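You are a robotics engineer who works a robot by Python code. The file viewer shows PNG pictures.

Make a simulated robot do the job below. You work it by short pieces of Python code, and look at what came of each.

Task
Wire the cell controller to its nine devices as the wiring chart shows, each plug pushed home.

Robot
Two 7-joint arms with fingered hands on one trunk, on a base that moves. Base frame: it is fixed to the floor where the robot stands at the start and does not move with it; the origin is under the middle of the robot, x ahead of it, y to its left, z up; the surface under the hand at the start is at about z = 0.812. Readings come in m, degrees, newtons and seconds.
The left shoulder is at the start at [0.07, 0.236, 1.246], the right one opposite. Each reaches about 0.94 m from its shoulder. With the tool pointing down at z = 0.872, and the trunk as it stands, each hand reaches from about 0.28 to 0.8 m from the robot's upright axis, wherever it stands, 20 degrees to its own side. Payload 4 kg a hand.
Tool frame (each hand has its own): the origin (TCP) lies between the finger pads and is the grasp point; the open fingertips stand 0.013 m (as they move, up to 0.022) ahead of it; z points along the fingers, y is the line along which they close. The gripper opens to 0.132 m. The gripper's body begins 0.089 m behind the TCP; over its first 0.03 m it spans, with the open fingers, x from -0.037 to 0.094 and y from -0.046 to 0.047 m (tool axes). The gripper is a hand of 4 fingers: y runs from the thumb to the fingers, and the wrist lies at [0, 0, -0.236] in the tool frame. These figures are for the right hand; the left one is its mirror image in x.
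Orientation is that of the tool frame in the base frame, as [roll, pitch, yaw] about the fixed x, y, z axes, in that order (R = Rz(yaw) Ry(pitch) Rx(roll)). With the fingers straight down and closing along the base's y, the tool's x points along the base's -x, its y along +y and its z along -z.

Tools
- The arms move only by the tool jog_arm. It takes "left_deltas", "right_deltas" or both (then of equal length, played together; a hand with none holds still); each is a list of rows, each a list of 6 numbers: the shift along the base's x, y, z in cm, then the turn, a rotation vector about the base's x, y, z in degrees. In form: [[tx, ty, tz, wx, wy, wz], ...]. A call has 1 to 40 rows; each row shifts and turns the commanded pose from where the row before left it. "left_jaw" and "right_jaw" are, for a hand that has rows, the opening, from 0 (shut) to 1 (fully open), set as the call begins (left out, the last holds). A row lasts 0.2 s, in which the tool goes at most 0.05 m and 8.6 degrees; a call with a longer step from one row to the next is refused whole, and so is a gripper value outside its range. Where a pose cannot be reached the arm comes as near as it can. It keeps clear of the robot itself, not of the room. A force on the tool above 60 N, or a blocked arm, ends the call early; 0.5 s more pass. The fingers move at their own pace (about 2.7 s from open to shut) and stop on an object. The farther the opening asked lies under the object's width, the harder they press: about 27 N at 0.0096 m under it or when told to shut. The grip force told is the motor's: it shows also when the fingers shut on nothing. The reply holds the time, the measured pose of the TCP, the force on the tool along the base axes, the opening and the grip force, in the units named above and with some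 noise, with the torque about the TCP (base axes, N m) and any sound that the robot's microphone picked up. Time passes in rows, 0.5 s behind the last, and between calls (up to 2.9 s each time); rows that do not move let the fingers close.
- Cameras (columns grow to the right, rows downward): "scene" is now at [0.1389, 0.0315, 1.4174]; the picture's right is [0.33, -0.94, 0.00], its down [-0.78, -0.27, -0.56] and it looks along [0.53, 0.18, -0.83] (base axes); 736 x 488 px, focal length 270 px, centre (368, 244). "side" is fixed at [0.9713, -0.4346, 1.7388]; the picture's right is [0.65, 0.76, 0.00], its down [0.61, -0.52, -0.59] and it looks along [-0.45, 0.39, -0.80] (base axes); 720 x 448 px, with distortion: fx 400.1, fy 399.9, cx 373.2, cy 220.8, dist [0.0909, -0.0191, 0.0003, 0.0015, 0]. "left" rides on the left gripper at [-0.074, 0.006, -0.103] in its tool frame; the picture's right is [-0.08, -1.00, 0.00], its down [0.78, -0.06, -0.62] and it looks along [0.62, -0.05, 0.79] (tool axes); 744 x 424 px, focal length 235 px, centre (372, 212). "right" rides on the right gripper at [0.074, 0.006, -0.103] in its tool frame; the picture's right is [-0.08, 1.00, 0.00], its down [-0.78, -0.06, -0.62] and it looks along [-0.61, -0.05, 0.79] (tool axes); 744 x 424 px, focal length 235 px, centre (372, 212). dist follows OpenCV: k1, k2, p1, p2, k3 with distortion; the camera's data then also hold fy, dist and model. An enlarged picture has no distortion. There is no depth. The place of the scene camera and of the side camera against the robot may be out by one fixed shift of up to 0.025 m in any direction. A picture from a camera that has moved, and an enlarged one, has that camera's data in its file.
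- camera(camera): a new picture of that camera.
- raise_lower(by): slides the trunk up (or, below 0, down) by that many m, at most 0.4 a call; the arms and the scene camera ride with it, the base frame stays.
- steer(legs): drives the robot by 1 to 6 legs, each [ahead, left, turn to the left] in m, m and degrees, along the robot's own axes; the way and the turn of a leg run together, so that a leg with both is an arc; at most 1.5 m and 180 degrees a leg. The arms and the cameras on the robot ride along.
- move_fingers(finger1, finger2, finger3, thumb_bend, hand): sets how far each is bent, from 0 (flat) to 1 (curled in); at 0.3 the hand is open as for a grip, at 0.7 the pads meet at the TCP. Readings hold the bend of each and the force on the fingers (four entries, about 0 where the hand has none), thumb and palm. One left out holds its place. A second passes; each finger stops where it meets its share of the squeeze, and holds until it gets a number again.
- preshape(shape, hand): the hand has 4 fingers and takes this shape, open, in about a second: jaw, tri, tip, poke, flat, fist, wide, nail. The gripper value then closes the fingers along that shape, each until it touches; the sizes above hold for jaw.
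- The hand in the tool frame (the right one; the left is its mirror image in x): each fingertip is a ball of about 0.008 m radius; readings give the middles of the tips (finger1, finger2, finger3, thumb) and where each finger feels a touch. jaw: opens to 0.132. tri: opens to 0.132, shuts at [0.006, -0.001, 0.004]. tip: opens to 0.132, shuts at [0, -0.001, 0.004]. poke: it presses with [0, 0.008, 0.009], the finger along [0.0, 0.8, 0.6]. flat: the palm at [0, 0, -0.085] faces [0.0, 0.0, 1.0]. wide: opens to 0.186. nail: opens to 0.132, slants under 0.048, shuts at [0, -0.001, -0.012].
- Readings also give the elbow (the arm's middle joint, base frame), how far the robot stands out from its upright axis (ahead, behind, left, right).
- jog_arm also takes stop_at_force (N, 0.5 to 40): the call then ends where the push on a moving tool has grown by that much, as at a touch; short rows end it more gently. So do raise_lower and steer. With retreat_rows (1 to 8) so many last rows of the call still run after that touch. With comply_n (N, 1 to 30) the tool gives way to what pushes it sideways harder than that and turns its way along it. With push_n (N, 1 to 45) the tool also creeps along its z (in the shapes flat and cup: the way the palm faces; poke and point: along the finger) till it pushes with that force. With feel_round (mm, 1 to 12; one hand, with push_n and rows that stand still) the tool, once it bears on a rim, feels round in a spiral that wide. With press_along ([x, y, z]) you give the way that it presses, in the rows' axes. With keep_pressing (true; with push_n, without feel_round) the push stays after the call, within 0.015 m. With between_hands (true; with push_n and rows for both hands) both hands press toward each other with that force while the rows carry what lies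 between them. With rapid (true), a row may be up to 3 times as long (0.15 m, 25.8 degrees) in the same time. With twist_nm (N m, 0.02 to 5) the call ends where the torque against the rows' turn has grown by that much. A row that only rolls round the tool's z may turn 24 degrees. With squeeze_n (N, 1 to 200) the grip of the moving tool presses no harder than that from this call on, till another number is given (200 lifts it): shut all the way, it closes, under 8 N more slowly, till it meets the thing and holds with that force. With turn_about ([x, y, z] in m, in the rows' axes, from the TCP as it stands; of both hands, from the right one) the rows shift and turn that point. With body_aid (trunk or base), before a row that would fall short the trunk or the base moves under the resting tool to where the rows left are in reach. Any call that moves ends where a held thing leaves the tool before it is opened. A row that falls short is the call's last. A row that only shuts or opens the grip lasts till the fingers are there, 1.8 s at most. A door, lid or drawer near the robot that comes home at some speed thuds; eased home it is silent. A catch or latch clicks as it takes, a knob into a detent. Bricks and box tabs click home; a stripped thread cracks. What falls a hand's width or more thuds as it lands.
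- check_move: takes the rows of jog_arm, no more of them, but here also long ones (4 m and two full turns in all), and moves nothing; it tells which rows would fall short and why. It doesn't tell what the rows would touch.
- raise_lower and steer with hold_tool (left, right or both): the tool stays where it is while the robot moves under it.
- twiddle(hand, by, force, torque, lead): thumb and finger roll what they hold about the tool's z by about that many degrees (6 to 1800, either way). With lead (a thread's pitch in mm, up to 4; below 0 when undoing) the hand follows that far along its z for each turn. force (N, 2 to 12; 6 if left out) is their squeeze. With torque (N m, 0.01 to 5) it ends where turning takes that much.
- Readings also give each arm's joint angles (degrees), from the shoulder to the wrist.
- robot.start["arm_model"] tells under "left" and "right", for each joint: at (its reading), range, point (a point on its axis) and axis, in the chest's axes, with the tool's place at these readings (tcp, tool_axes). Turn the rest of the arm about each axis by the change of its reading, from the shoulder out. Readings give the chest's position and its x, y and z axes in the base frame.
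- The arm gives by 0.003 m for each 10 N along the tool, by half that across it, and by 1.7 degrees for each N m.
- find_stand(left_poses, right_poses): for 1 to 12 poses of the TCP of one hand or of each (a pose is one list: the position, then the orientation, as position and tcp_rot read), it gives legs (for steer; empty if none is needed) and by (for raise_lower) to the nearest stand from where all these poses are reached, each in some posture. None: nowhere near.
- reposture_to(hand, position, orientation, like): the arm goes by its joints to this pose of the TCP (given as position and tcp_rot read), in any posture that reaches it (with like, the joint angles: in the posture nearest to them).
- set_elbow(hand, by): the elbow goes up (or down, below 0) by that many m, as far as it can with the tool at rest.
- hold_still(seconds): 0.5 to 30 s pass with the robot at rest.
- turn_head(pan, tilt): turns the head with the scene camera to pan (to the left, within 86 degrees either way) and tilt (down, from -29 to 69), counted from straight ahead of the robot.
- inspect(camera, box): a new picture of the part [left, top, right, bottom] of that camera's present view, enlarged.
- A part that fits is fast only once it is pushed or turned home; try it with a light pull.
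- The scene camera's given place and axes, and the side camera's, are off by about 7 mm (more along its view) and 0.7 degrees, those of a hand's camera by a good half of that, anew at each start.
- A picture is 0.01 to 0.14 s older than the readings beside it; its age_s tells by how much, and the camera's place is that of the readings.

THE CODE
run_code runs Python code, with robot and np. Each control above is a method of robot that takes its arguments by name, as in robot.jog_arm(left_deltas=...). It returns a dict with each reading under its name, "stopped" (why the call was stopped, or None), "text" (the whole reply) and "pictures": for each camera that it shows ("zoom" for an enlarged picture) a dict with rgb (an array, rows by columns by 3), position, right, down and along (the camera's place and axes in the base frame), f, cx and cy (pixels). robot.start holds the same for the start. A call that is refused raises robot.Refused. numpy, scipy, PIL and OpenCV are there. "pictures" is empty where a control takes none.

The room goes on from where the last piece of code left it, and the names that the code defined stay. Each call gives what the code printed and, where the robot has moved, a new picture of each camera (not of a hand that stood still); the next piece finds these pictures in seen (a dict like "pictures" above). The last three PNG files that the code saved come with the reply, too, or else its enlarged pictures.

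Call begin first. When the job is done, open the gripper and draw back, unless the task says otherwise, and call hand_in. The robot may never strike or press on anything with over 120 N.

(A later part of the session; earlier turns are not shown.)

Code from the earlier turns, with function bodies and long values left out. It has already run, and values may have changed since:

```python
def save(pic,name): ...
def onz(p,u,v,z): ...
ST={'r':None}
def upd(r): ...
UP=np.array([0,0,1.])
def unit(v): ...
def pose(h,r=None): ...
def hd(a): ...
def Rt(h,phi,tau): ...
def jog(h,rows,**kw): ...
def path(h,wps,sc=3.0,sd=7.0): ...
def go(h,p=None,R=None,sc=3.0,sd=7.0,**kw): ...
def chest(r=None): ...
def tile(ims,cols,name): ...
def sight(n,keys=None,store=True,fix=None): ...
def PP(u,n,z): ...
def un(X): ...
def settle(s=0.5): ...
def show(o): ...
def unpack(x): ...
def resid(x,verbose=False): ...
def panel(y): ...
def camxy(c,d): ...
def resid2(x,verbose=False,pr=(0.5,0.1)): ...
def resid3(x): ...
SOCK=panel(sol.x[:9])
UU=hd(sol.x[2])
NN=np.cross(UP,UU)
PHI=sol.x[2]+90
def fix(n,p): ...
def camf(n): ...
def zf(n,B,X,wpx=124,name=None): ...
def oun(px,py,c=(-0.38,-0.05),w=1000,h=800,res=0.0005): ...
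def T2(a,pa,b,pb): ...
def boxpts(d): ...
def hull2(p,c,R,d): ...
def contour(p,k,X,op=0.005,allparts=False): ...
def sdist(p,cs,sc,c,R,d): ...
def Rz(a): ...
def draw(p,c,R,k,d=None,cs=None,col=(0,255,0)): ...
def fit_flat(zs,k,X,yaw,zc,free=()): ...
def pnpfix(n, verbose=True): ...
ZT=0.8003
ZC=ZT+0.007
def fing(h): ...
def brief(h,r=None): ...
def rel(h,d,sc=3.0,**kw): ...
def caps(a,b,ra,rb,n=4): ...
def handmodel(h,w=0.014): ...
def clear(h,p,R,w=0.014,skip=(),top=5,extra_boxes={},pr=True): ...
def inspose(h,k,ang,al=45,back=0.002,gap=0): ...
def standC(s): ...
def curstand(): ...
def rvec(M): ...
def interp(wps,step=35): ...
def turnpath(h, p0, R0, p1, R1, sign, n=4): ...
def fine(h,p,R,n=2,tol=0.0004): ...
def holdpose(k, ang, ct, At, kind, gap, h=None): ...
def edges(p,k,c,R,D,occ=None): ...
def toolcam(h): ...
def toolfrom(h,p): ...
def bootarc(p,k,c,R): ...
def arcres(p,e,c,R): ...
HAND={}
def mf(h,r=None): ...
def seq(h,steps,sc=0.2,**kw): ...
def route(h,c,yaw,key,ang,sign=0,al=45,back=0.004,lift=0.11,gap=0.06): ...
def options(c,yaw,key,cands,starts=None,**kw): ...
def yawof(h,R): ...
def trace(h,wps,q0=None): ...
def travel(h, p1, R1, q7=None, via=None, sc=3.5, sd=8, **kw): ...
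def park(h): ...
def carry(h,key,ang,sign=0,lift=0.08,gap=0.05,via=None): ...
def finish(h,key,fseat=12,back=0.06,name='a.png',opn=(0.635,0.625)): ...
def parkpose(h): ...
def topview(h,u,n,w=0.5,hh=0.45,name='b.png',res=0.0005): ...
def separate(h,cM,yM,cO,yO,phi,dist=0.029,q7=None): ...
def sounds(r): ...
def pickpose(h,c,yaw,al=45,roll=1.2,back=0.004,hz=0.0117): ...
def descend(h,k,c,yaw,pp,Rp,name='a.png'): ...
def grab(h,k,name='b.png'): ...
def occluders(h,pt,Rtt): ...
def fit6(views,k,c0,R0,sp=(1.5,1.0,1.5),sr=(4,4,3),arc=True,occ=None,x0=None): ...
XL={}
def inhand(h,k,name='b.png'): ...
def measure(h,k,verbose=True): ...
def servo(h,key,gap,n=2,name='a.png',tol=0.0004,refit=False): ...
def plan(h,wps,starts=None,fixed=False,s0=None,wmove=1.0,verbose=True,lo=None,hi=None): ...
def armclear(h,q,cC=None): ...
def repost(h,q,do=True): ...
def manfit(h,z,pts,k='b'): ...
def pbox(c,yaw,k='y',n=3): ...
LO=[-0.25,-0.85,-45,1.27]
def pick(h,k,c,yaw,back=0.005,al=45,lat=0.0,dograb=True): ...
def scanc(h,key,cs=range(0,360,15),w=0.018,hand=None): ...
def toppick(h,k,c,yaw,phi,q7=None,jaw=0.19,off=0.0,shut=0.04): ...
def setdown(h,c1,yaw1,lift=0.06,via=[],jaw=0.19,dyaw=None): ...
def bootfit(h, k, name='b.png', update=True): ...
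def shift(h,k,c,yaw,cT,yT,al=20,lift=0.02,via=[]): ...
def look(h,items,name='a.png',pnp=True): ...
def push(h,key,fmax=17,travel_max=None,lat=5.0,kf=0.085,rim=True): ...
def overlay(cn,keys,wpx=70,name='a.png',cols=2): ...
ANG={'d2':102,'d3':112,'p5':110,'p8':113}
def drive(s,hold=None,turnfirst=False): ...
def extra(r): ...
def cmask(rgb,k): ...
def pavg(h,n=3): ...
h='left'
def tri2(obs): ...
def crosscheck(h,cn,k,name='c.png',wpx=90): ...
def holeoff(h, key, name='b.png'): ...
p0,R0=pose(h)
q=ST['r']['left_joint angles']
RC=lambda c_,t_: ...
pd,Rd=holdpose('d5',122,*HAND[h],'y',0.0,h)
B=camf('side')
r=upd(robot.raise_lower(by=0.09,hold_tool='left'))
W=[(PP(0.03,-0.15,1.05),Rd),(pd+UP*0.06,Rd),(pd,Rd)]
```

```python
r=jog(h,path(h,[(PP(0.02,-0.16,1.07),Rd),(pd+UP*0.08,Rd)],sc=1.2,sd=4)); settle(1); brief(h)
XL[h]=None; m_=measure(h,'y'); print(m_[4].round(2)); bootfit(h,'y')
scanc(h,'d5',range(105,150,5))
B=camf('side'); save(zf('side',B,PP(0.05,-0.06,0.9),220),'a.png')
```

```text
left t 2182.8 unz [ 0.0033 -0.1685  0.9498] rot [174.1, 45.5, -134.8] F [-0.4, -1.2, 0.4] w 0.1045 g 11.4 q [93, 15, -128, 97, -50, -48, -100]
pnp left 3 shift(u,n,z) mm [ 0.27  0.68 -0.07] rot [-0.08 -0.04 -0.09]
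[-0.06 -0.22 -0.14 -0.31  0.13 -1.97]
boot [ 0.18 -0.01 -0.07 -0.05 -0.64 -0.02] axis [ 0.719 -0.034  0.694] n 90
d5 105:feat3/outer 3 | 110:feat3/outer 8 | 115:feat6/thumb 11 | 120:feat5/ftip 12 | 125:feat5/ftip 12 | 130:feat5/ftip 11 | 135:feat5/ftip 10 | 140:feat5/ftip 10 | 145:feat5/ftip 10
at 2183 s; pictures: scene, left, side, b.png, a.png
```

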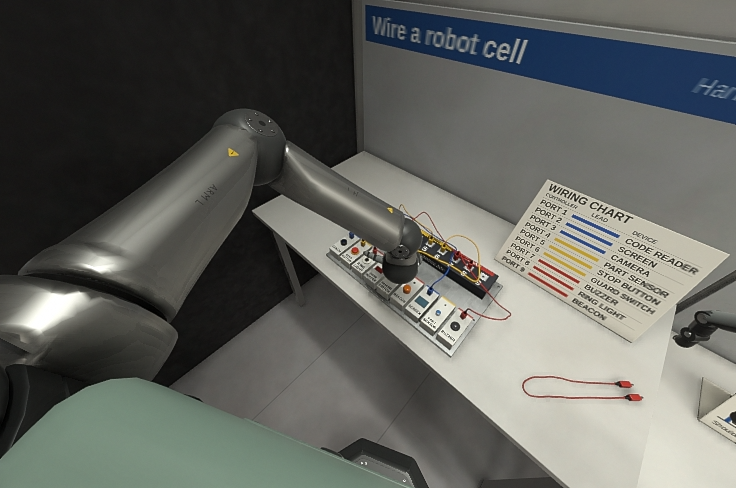

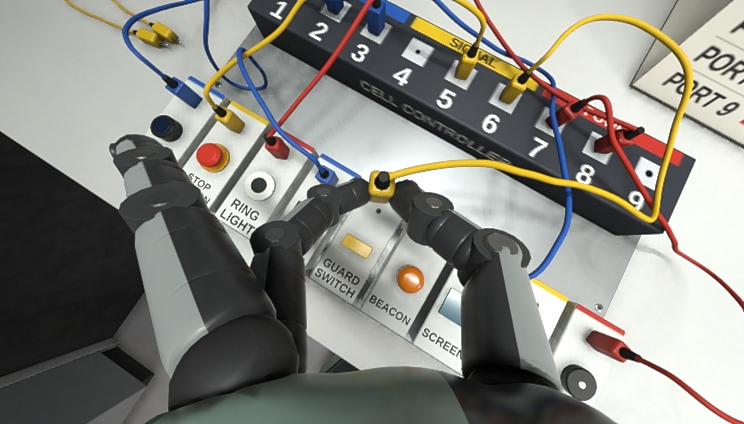

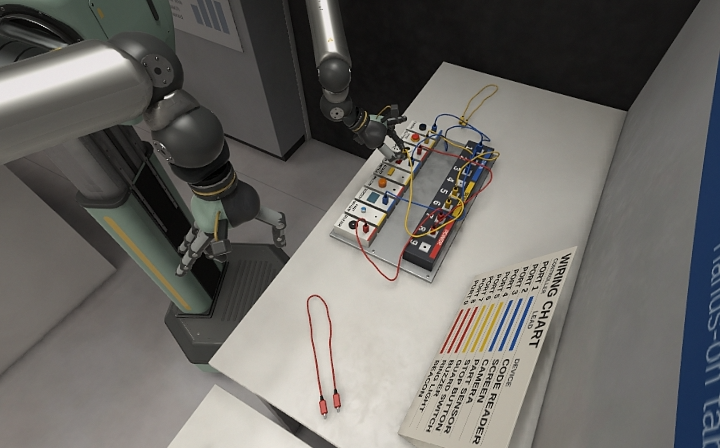

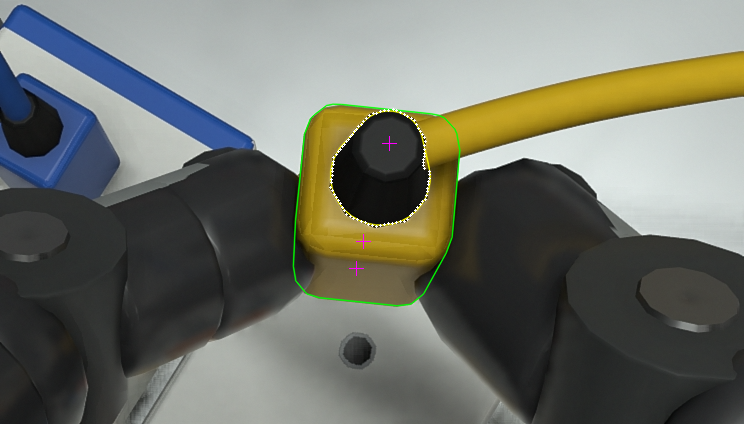

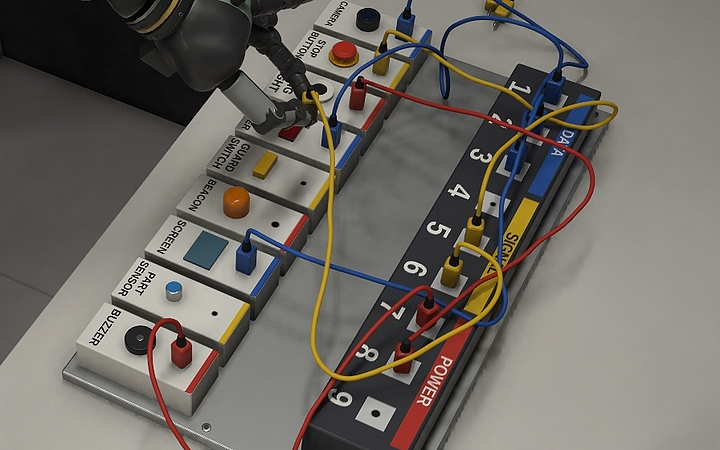

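```python
pd,Rd=holdpose('d5',128,*HAND[h],'y',0.0,h); clear(h,pd,Rd,0.018,skip=('d5','dev5'),top=6)
r=go(h,pd+UP*0.03,Rd,sc=0.7,sd=3,stop_at_force=3); settle(0.5); bootfit(h,'y')
e=servo(h,'d5',0.004,n=2); print(mf(h).round(1)); z_,X_=holeoff(h,'d5','c.png')
```

```text
clear: dev4/outer 7.4, feat5/ftip 11.3, feat5/fing 12.8, dev6/ttip 12.9, dev6/thumb 19.0, feat6/thumb 19.5
boot [ 0.04  0.01  0.06  0.54 -0.29  0.05] axis [ 0.723 -0.034  0.69 ] n 89
pnp left 1 shift(u,n,z) mm [-0.29 -0.83 -0.39] rot [ 0.01  0.02 -0.01]
pts 1 fit [0. 0. 0. 0. 0. 0.] tip err mm [ 0.04 -0.4  16.16] tilt u,n [ 0.5 -0.3] twist 0
pts 1 fit [0. 0. 0. 0. 0. 0.] tip err mm [-0.11  0.29  4.02] tilt u,n [-0.1  0.2] twist 0
[-0.3 -0.1 -0.1]
axis at socket plane (no pnp) mm [0.08 0.81 0.  ]
at 2188 s; pictures: scene, left, side, b.png, a.png, c.png
```

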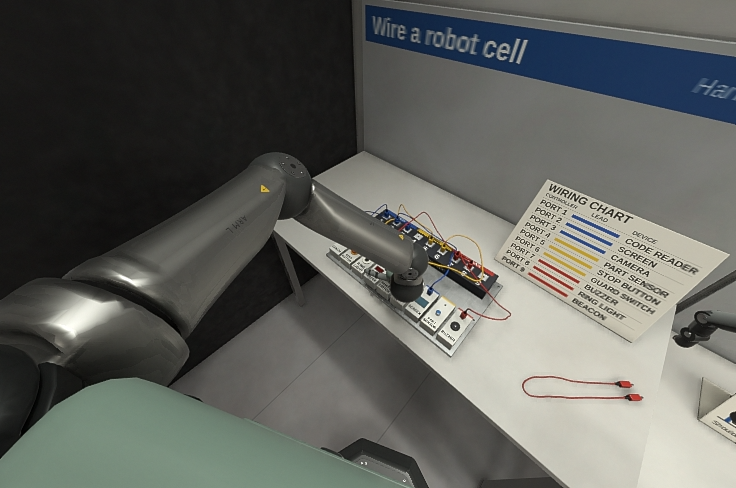

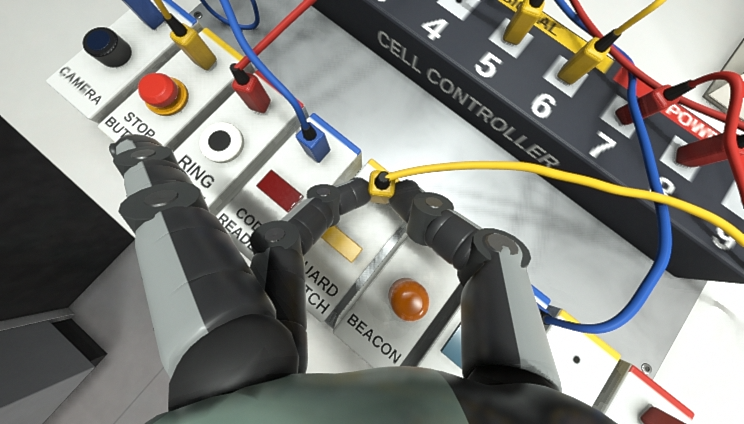

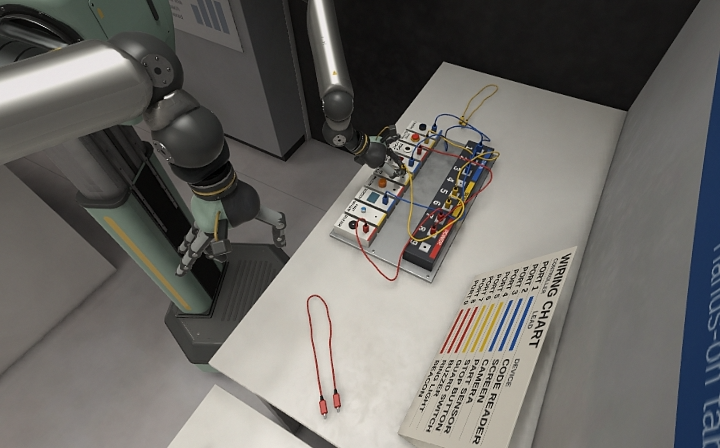

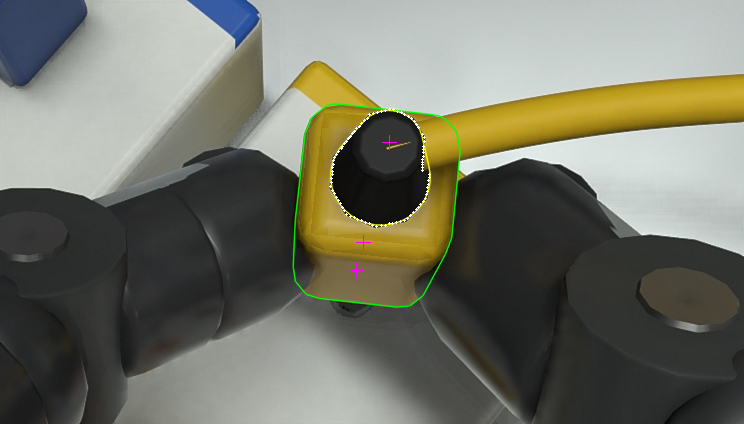

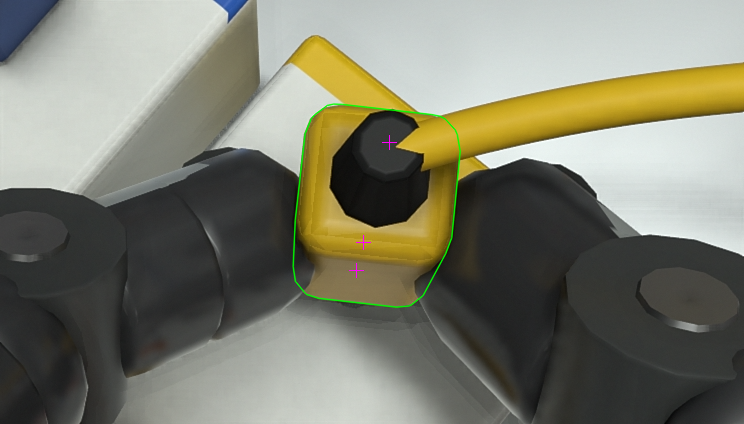

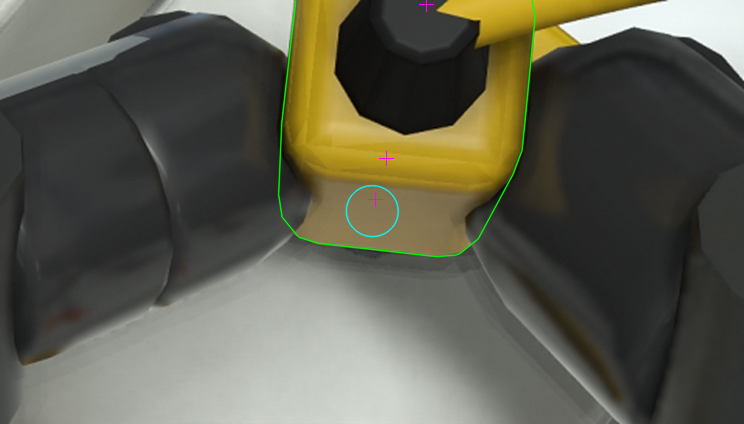

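```python
r=rel(h,-hd(PHI-90+128)*0.0003); snap=push(h,'d5'); print(snap); brief(h)
B=camf(h); save(zf(h,B,SOCK['d5']+UP*0.02,124),'a.png')
```

```text
>> heard: snap
2.0/1.8:(r-0.0,f-0.1,-0.2) 4.0/2.7:(r0.1,f0.1,-0.0) 6.0/4.2:(r-0.2,f0.2,-0.2) 8.0/7.4:(r0.2,f0.1,0.1) 10.0/9.2:(r0.1,f-0.4,2.2) 11.3/10.3:(r-0.0,f-0.7,2.4) 12.6/10.8:(r0.3,f-0.9,4.2) 13.9/13.0:(r0.3,f-0.5,2.4) 15.2/14.1:(r0.2,f-0.7,3.8) 16.5/14.4:(r0.2,f-0.9,5.6) 17.8/15.2:(r0.0,f-1.0,7.5) 19.1/15.7:(r-0.2,f-1.2,8.5) 20.4/15.5:(r-0.3,f-2.1,10.7) 21.7/18.0:(r0.1,f-1.7,8.6) 23.0/19.5:(r-0.4,f-1.1,8.6)
fingers w 0.1042 g 13.9 [[-0.0235, 0.1029, -0.0123], [-0.0006, 0.0132, 0.0052], [0.0229, 0.1032, -0.0127], [0.0, -0.0125, 0.0032]] [0.0, 0.67, 0.01, 0.67] [0.0, 13.7, 0.1, 0.0, 13.8, 0.1]
True
left t 2205.8 unz [ 0.0044 -0.1684  0.8677] rot [177.3, 46.8, -124.7] F [-0.7, -1.3, 7.9] w 0.1042 g 13.9 q [81, 9, -128, 84, -47, -52, -97]
at 2206 s; pictures: scene, left, side, a.png
```

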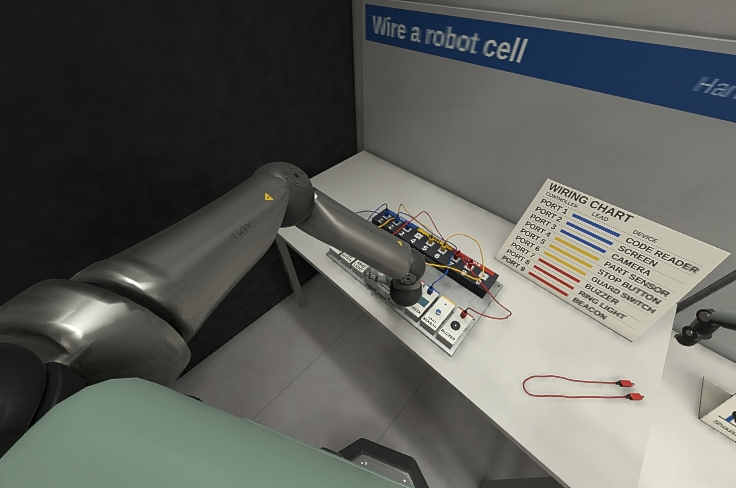

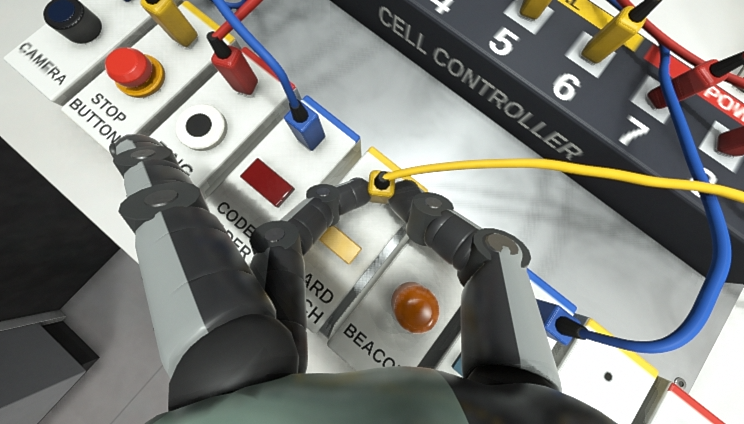

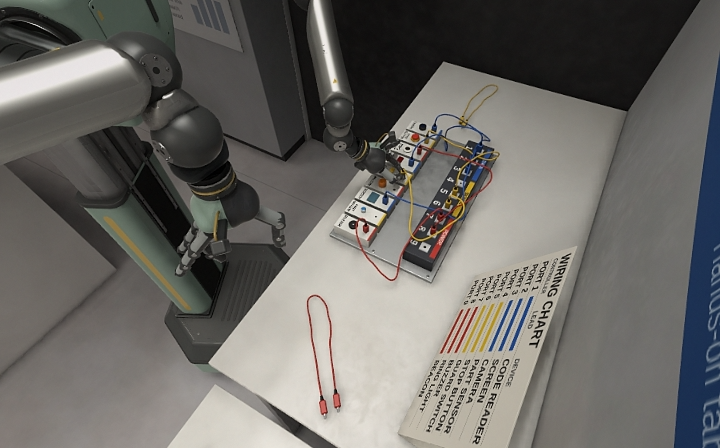

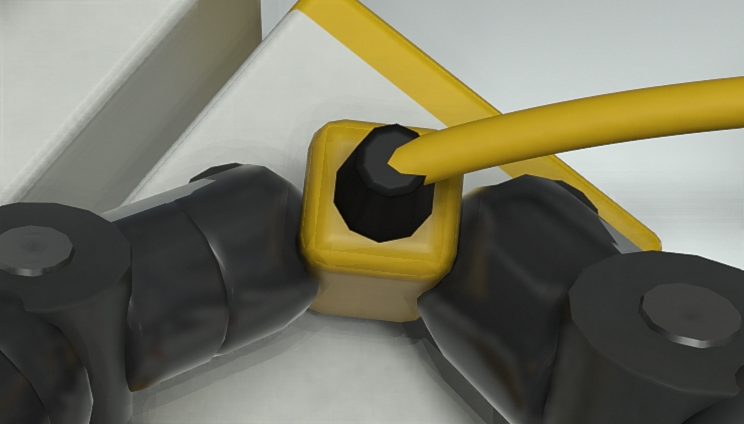

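```python
finish(h,'d5',fseat=11,opn=(0.64,0.64),back=0.06); ANG['d5']=128
r=rel(h,UP*0.11,sc=2); r=upd(robot.preshape(shape='tip',hand=h))
B=camf('side'); save(zf('side',B,PP(0.08,-0.06,0.88),200),'b.png')
```

```text
Fz 9.6 10.9 13.5 | 9.8 7.5 3.6 0.9 -2.7 | 0.6
[0.1, 0.0, 0.0, 0.0, 0.0, 0.0]
left t 2223.0 unz [ 0.0371 -0.2072  0.9577] rot [177.3, 46.6, -124.7] F [-0.8, -0.3, 0.7] w 0.1113 g 0.0 q [86, 12, -116, 101, -76, -55, -76]
pnp left 2 shift(u,n,z) mm [ 0.56  0.31 -0.63] rot [-0.01  0.01 -0.02]
pnp scene 1 shift(u,n,z) mm [-2.22 -0.84 -0.16] rot [0.15 0.16 0.13]
at 2226 s; pictures: scene, left, side, a.png, b.png
```

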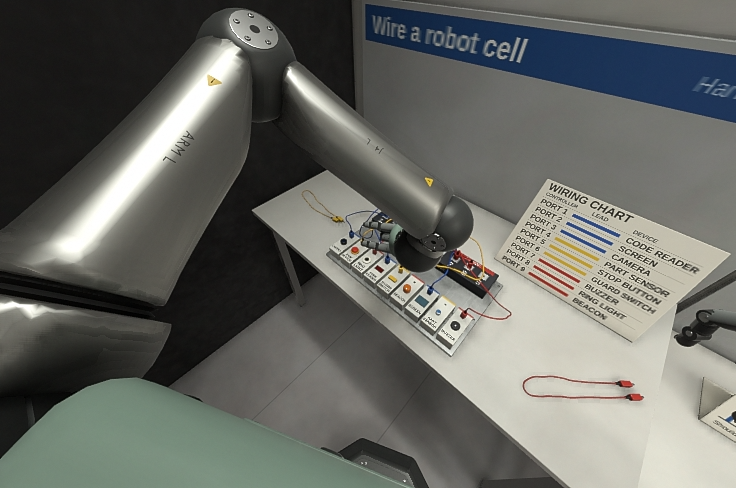

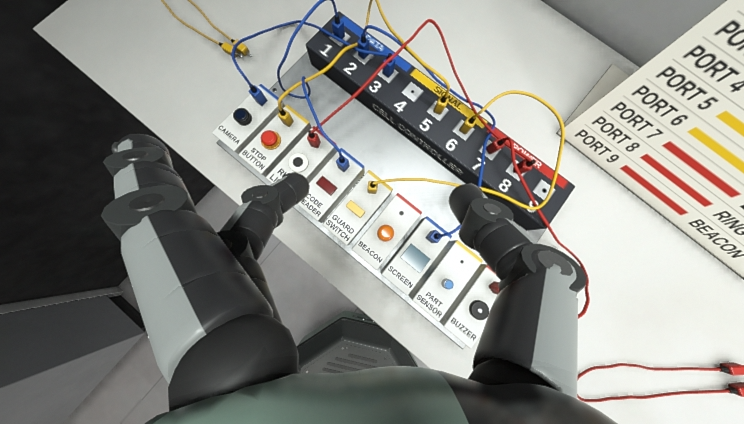

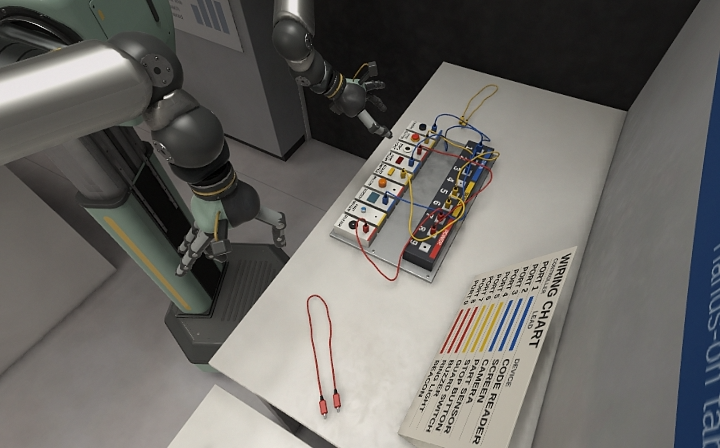

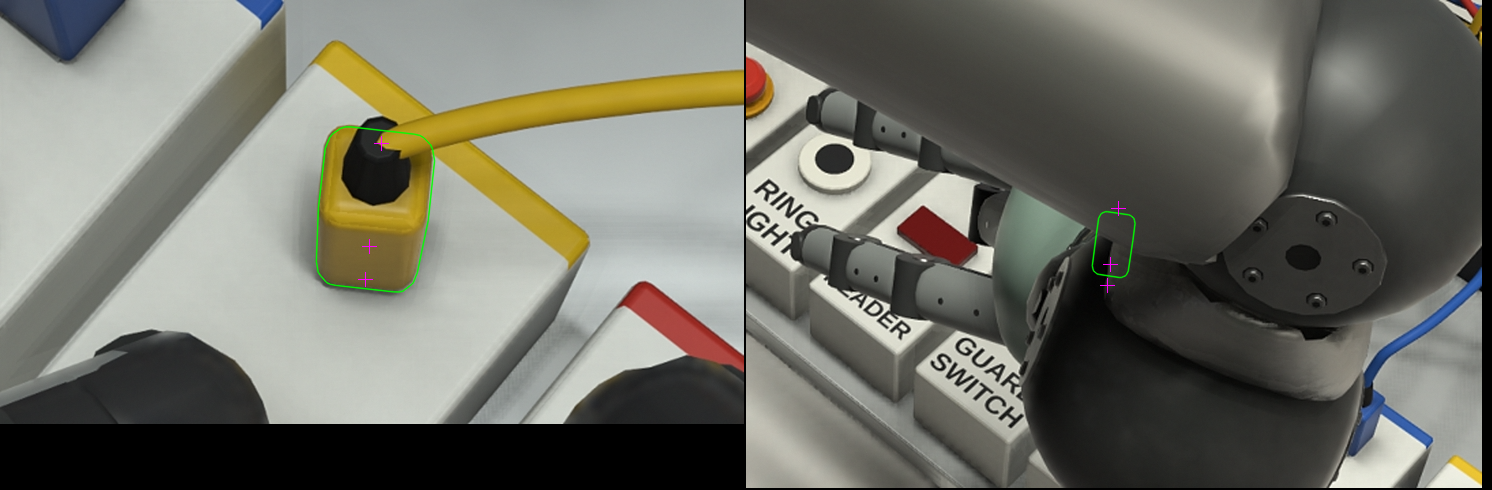

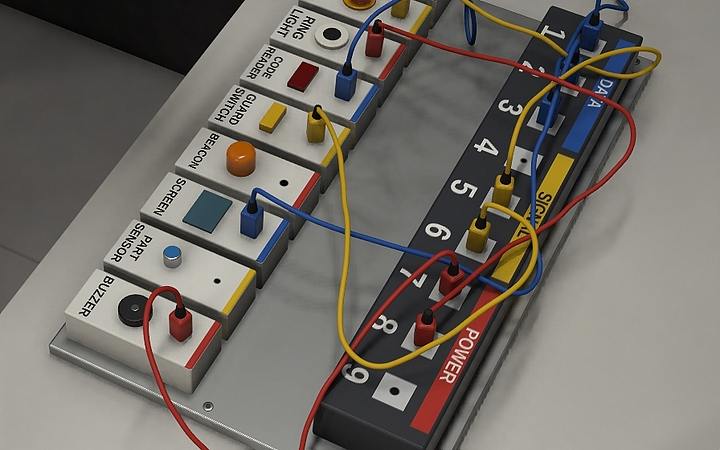

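```python
q=ST['r']['left_joint angles']
tg=PP(-0.365,-0.10,0.93)
res=plan(h,[(tg+UP*0.1,RC(185,0)),(tg-UP*0.115,RC(185,0))],starts=[q,[90,30,-110,80,-50,30,-30]],lo=LO)
pq,Rq=pickpose(h,PP(-0.358,-0.096,ZC),PHI-90+5)
res2=plan(h,[(pq+UP*0.1,Rq),(pq,Rq)],starts=[q,[90,30,-110,80,-50,30,-30]],lo=LO); clear(h,pq,Rq,0.024,skip=('table',))
r=go(h,PP(0.0,-0.12,1.12),RC(150,20),sc=2.5,jaw=0.18); brief(h)
```

```text
left cost 0.7 stand [ 0.17 -0.51 19.98  1.45] margin 21 q0 [97, 44, -123, 81, -63, 9, -68] qN [67, 29, -119, 46, -46, 10, -78]
left cost 0.7 stand [ 0.17 -0.51 19.98  1.45] margin 21 q0 [97, 44, -123, 81, -63, 9, -68] qN [67, 29, -119, 46, -46, 10, -78]
left cost 0.4 stand [ 0.09 -0.55 11.61  1.31] margin 28 q0 [87, 54, -118, 63, -56, 57, -81] qN [73, 45, -118, 46, -47, 61, -83]
clear: wallL/wrist 70.7, plate/outer 84.6, plate/ftip 91.4, dev1/outer 91.9, plate/ttip 94.7
left t 2228.8 unz [ 0.0007 -0.1194  1.12  ] rot [-179.9, 19.7, -98.8] F [-0.9, -0.5, -0.5] w 0.043 g 0.1 q [111, 2, -120, 66, -74, 11, -83]
at 2229 s; pictures: scene, left, side
```

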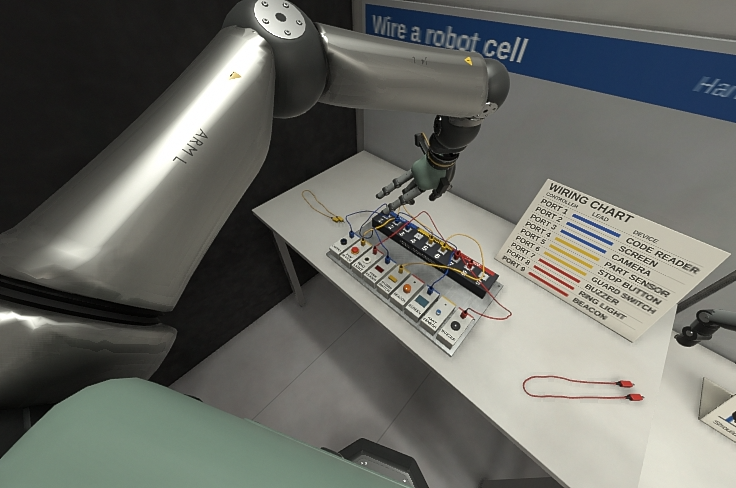

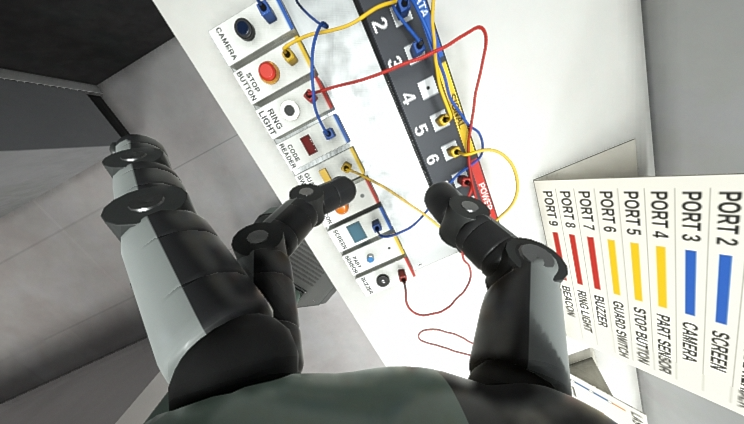

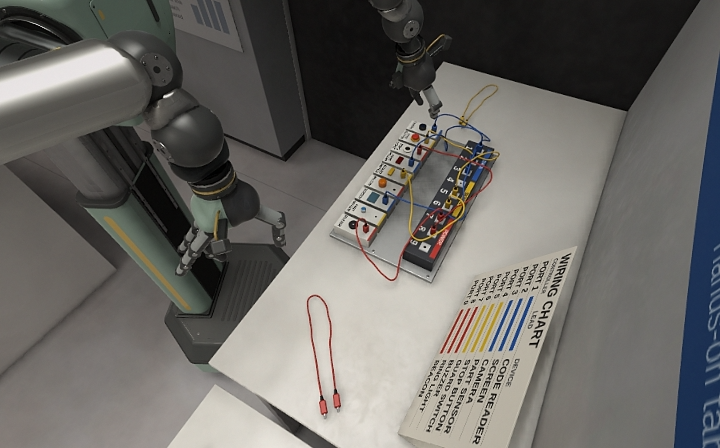

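```python
drive([0.11,-0.55,14,1.37],turnfirst=True); brief(h)
r=go(h,PP(-0.39,-0.10,1.05),RC(185,15),sc=2.5); r=go(h,PP(-0.40,-0.10,0.93),RC(185,15),sc=2,jaw=0.3); settle(); brief(h)
topview(h,-0.42,-0.08,0.45,0.35,'b.png',res=0.0004)
B=camf(h); save(zf(h,B,PP(-0.365,-0.105,ZC),150),'a.png')
```

```text
stand [ 0.1107 -0.5502 14.1172  1.3638]
left t 2232.5 unz [-0.1304  0.0945  1.1185] rot [-179.9, 19.9, -110.6] F [-0.3, -0.1, 0.4] w 0.0241 g 0.0 q [111, 2, -120, 66, -74, 10, -83]
left t 2238.7 unz [-0.3983 -0.0994  0.9337] rot [-180.0, 15.2, -63.8] F [0.5, -0.1, -0.2] w 0.0397 g 0.0 q [97, 40, -127, 86, -67, -5, -53]
at 2239 s; pictures: scene, right, left, side, b.png, a.png
```

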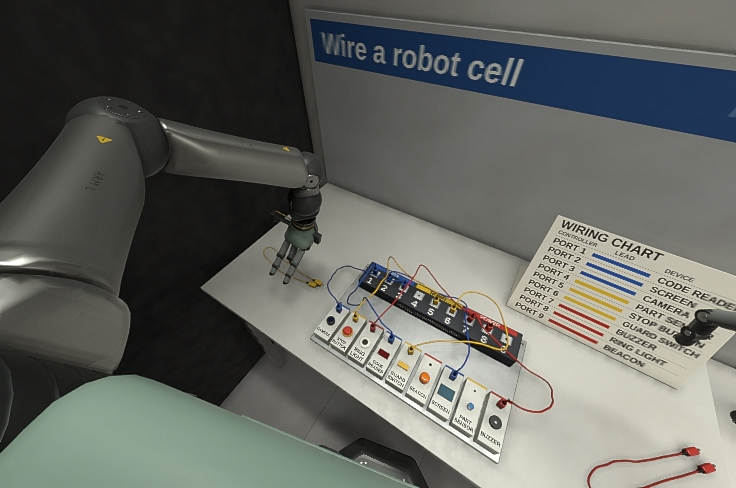

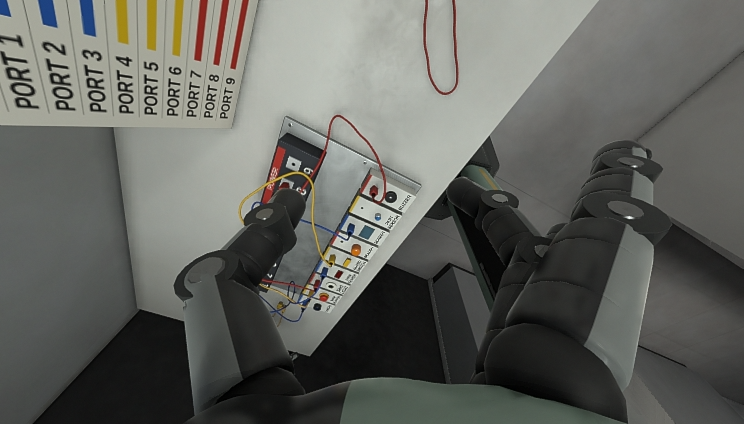

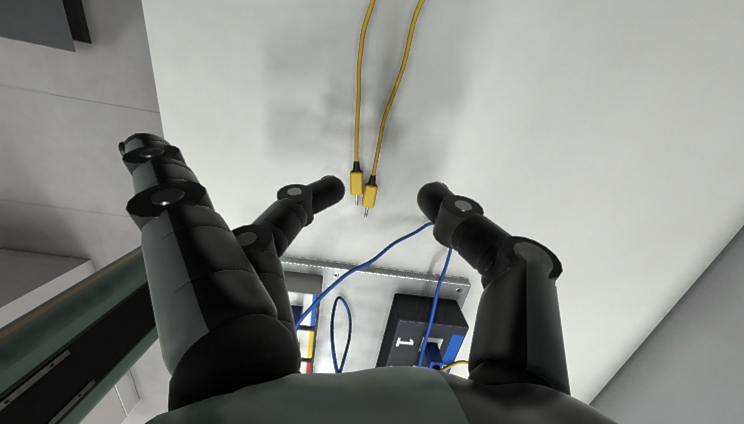

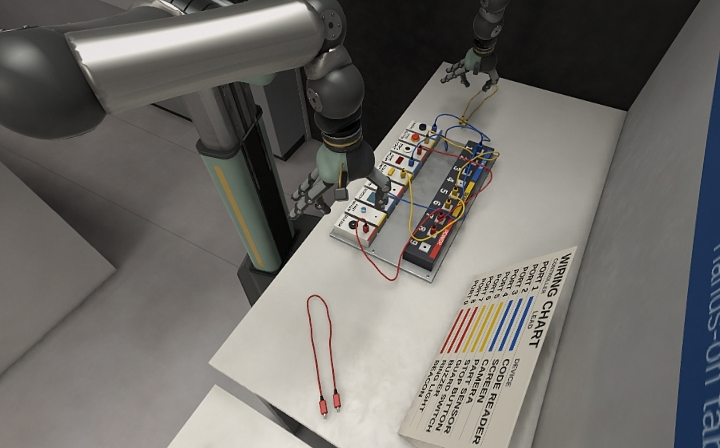

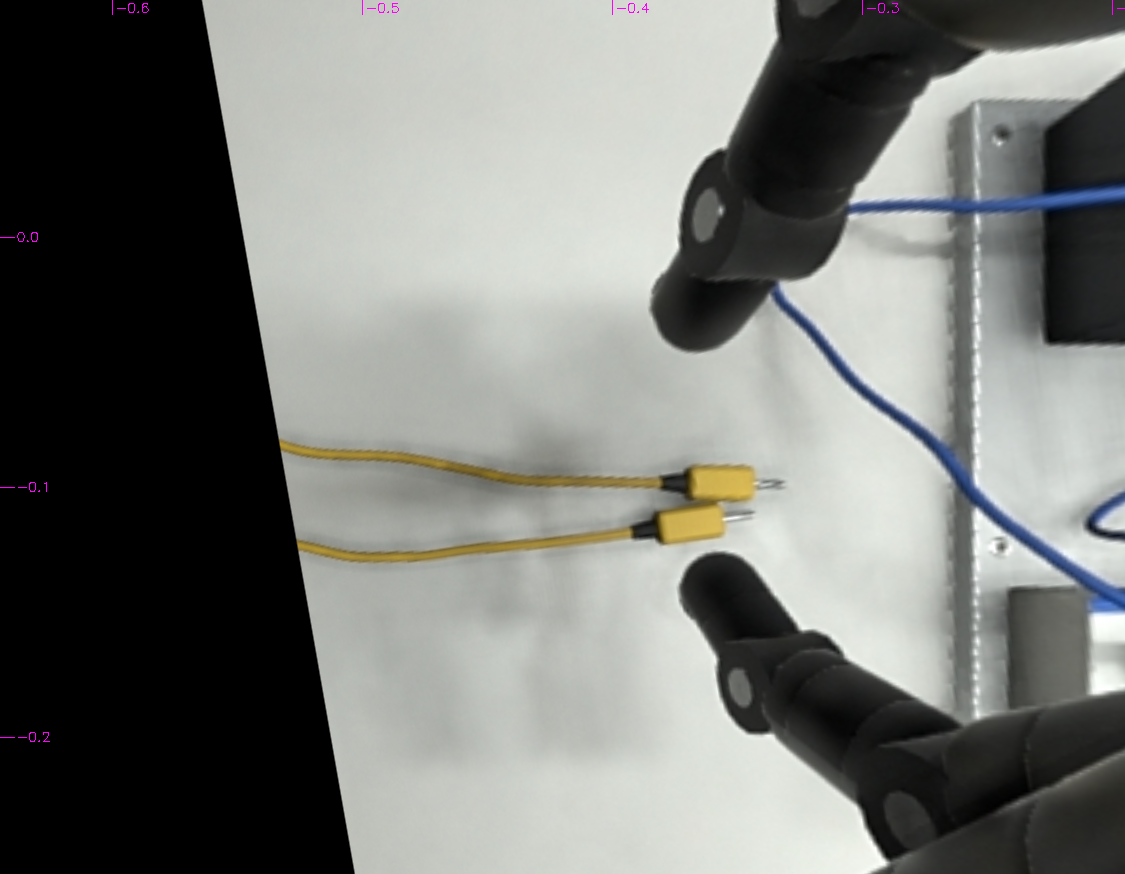

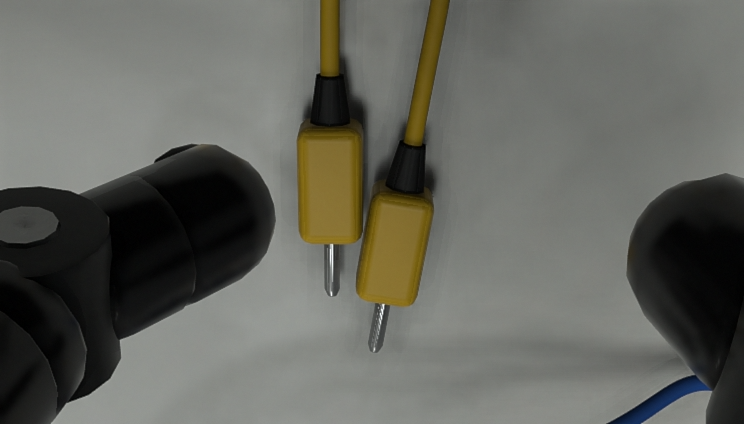

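```python
B=camf(h); z=zf(h,B,PP(-0.365,-0.105,ZC),150)
cF=onz(z,395,248,ZT+0.014); cN=onz(z,330,185,ZT+0.014); aF=onz(z,375,350,ZC)-onz(z,413,145,ZC); aN=onz(z,332,295,ZC)-onz(z,330,75,ZC)
print(un(cF),un(cN),np.degrees(np.arctan2(aF@NN,aF@UU)),np.degrees(np.arctan2(aN@NN,aN@UU)))
Rs=RC(92,0); Pt=cF*[1,1,0]+UP*0.83+NN*0.001+Rs[:,1]*0.001
clear(h,Pt-UP*0.004,Rs,0.002,skip=('table',),top=3)
r=travel(h,Pt+UP*0.10,Rs,q7=-140,jaw=0.035); brief(h)
r=go(h,Pt+UP*0.02,Rs,sc=1.2,stop_at_force=4); fine(h,Pt+UP*0.012,Rs,n=2,tol=0.0006); fing(h)
r=jog(h,[[0,0,-0.2,0,0,0]]*3+[[0,0,-0.1,0,0,0]]*12,stop_at_force=2.5); settle(); print('touch z',pose(h)[0][2],mf(h).round(1),ST['r'].get(h+'_touch'))
B=camf(h); save(zf(h,B,cF,150),'a.png')
```

```text
[-0.3598 -0.099   0.8143] [-0.3715 -0.1148  0.8143] -0.7065804397040976 8.559942434927294
clear: plate/thumb 68.3, dev1/thumb 71.1, plate/ttip 73.2
left t 2241.5 unz [-0.3611 -0.0985  0.9274] rot [179.8, -0.5, -156.4] F [-0.3, 0.0, 0.0] w 0.005 g 0.0 q [98, 44, -127, 86, -60, 8, -150]
tip w 0.005 g 0.0 [[-0.0228, 0.1022, -0.0117], [-0.0003, 0.0096, 0.0053], [0.0234, 0.1003, -0.0096], [-0.0004, -0.0122, 0.0032]] [0.02, 0.69, 0.03, 0.69] [0.0, 0.0, 0.0, 0.1, 0.1, 0.0]
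   >> stopped in row 13 (left hand): the force on the tool changed by as much as was asked; the commanded pose now lies on the row's line, as far along as the tool got
touch z 0.8277 [ 0.3 -0.3 -0.2] None
at 2252 s; pictures: scene, left, side, a.png
```

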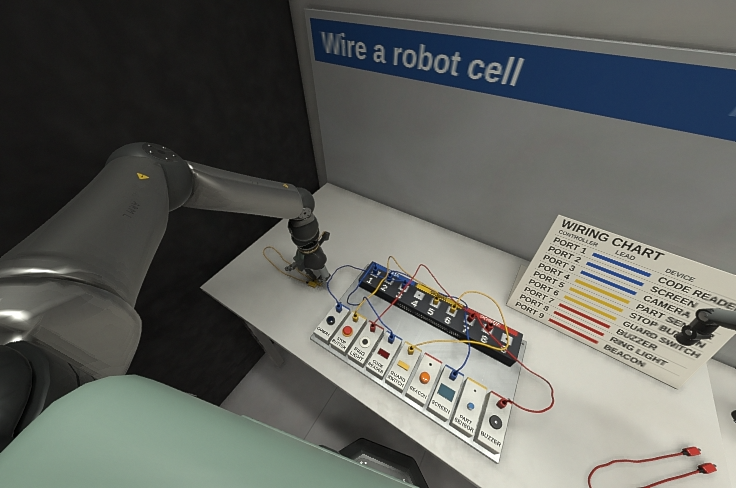

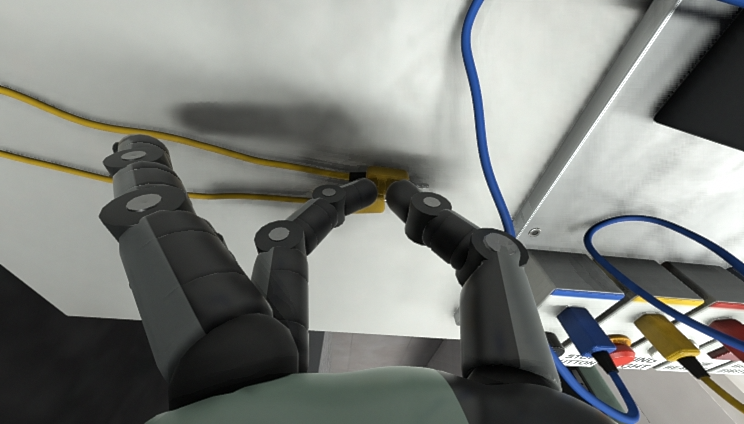

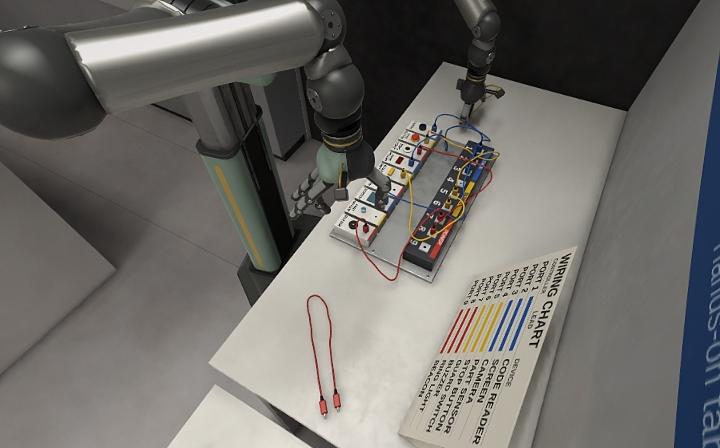

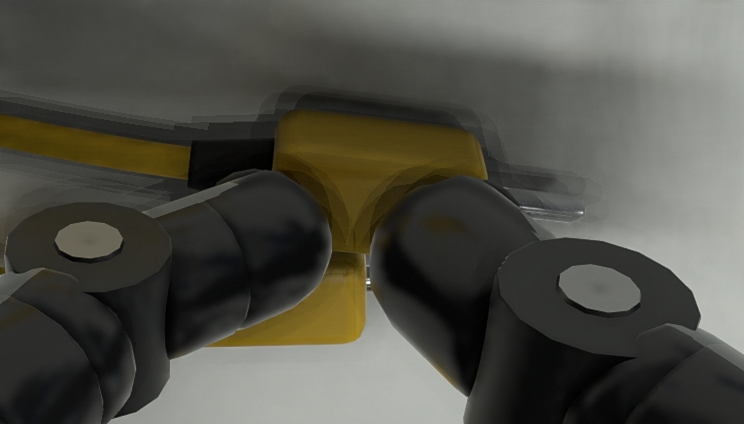

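```python
r=rel(h,UU*0.002+NN*0.001+UP*0.0005)
for i in range(8):
    r=jog(h,[[0,0,-0.04,0,0,0]]+[[0]*6]*3); F=mf(h); print(F.round(1),ST['r'][h+'_finger forces'])
    if F[2]>1.8: break
d=unit(NN*0.92-UU*0.35)
r=rel(h,d*0.015,sc=0.25,stop_at_force=6); settle(); print(mf(h).round(1)); B=camf(h); z1=zf(h,B,pose(h)[0]-UP*0.015,200)
r=rel(h,d*0.03,sc=0.3,stop_at_force=6); settle(); print(mf(h).round(1)); B=camf(h); z2=zf(h,B,pose(h)[0]-UP*0.015,200); tile([z1['rgb'],z2['rgb']],2,'a.png')
r=rel(h,UP*0.10,sc=1.5); brief(h)
```

```text
[ 0.1 -0.5  0. ] [0.0, 0.0, 0.0, 0.1, 0.0, 0.0]
[0.  0.3 1.4] [0.0, 0.0, 0.0, 0.0, 2.3, 0.0]
[ 0.2 -0.   2.2] [0.0, 0.1, 0.1, 0.0, 2.1, 0.1]
[0.1 0.6 1.8]
[ 0.3 -0.2 -0.1]
left t 2262.5 unz [-0.3759 -0.0538  0.9285] rot [179.7, 0.4, -156.7] F [-0.3, -0.1, 0.3] w 0.0063 g 0.0 q [96, 38, -126, 74, -59, 12, -155]
at 2263 s; pictures: scene, left, side, a.png
```

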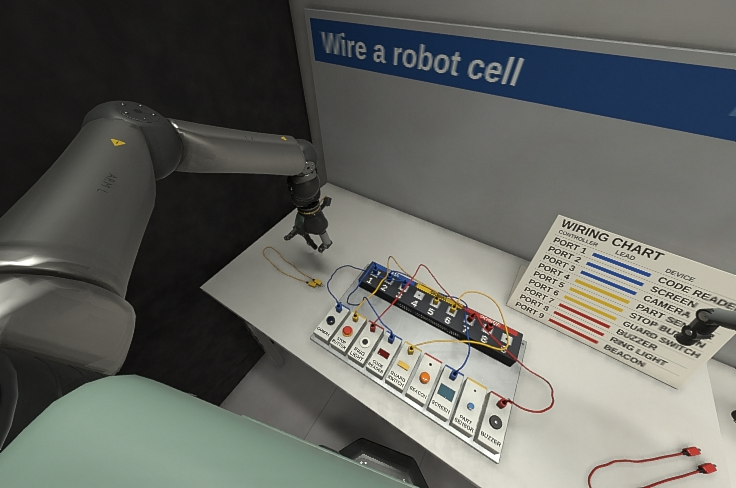

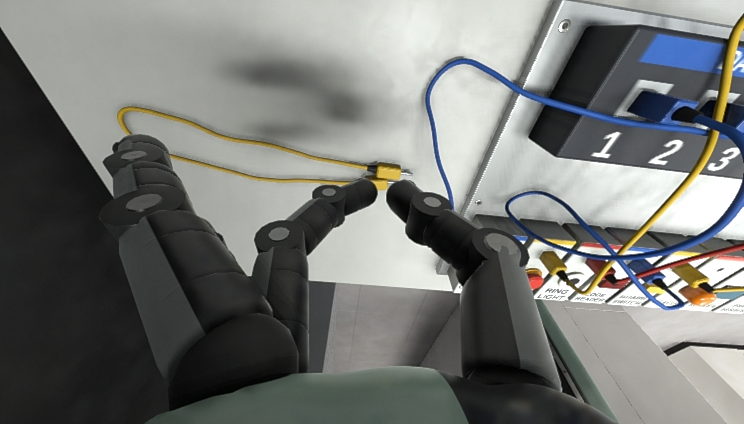

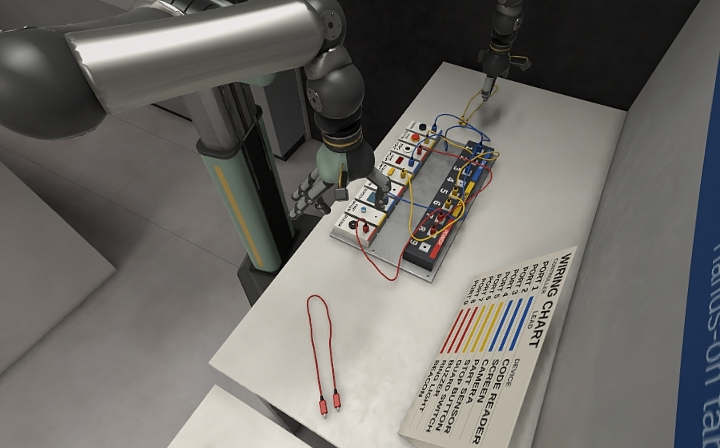

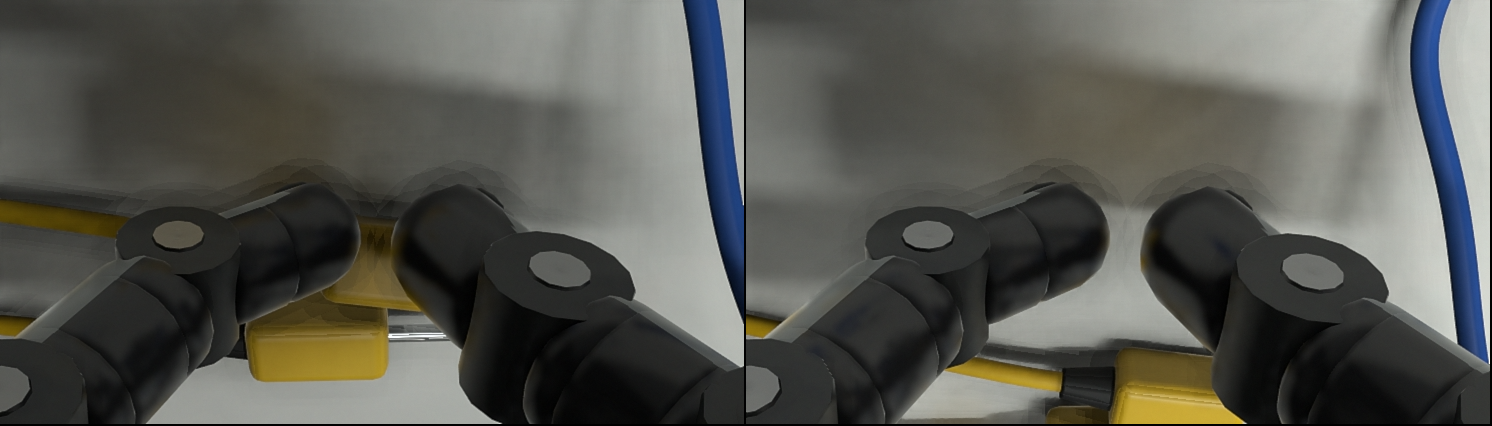

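```python
r=travel(h,PP(-0.40,-0.118,0.90),RC(188,0),q7=-60,jaw=0.105); r=go(h,PP(-0.408,-0.12,0.86),RC(188,0),sc=1.5); settle(); brief(h); fing(h)
B=camf(h); z=zf(h,B,PP(-0.38,-0.108,ZC),150); save(z,'a.png')
topview(h,-0.40,-0.11,0.16,0.12,'b.png',res=0.0002)
```

```text
left t 2267.9 unz [-0.4084 -0.1198  0.8602] rot [179.9, 0.3, -60.5] F [0.1, -0.1, -0.5] w 0.0149 g 0.1 q [82, 49, -112, 76, -61, 1, -68]
tip w 0.0149 g 0.1 [[-0.0228, 0.1022, -0.0117], [0.0, 0.0148, 0.0049], [0.0234, 0.1003, -0.0096], [0.0004, -0.0167, 0.003]] [0.02, 0.66, 0.03, 0.66] [0.0, 0.1, 0.0, 0.1, 0.0, 0.0]
at 2268 s; pictures: scene, left, side, a.png, b.png
```

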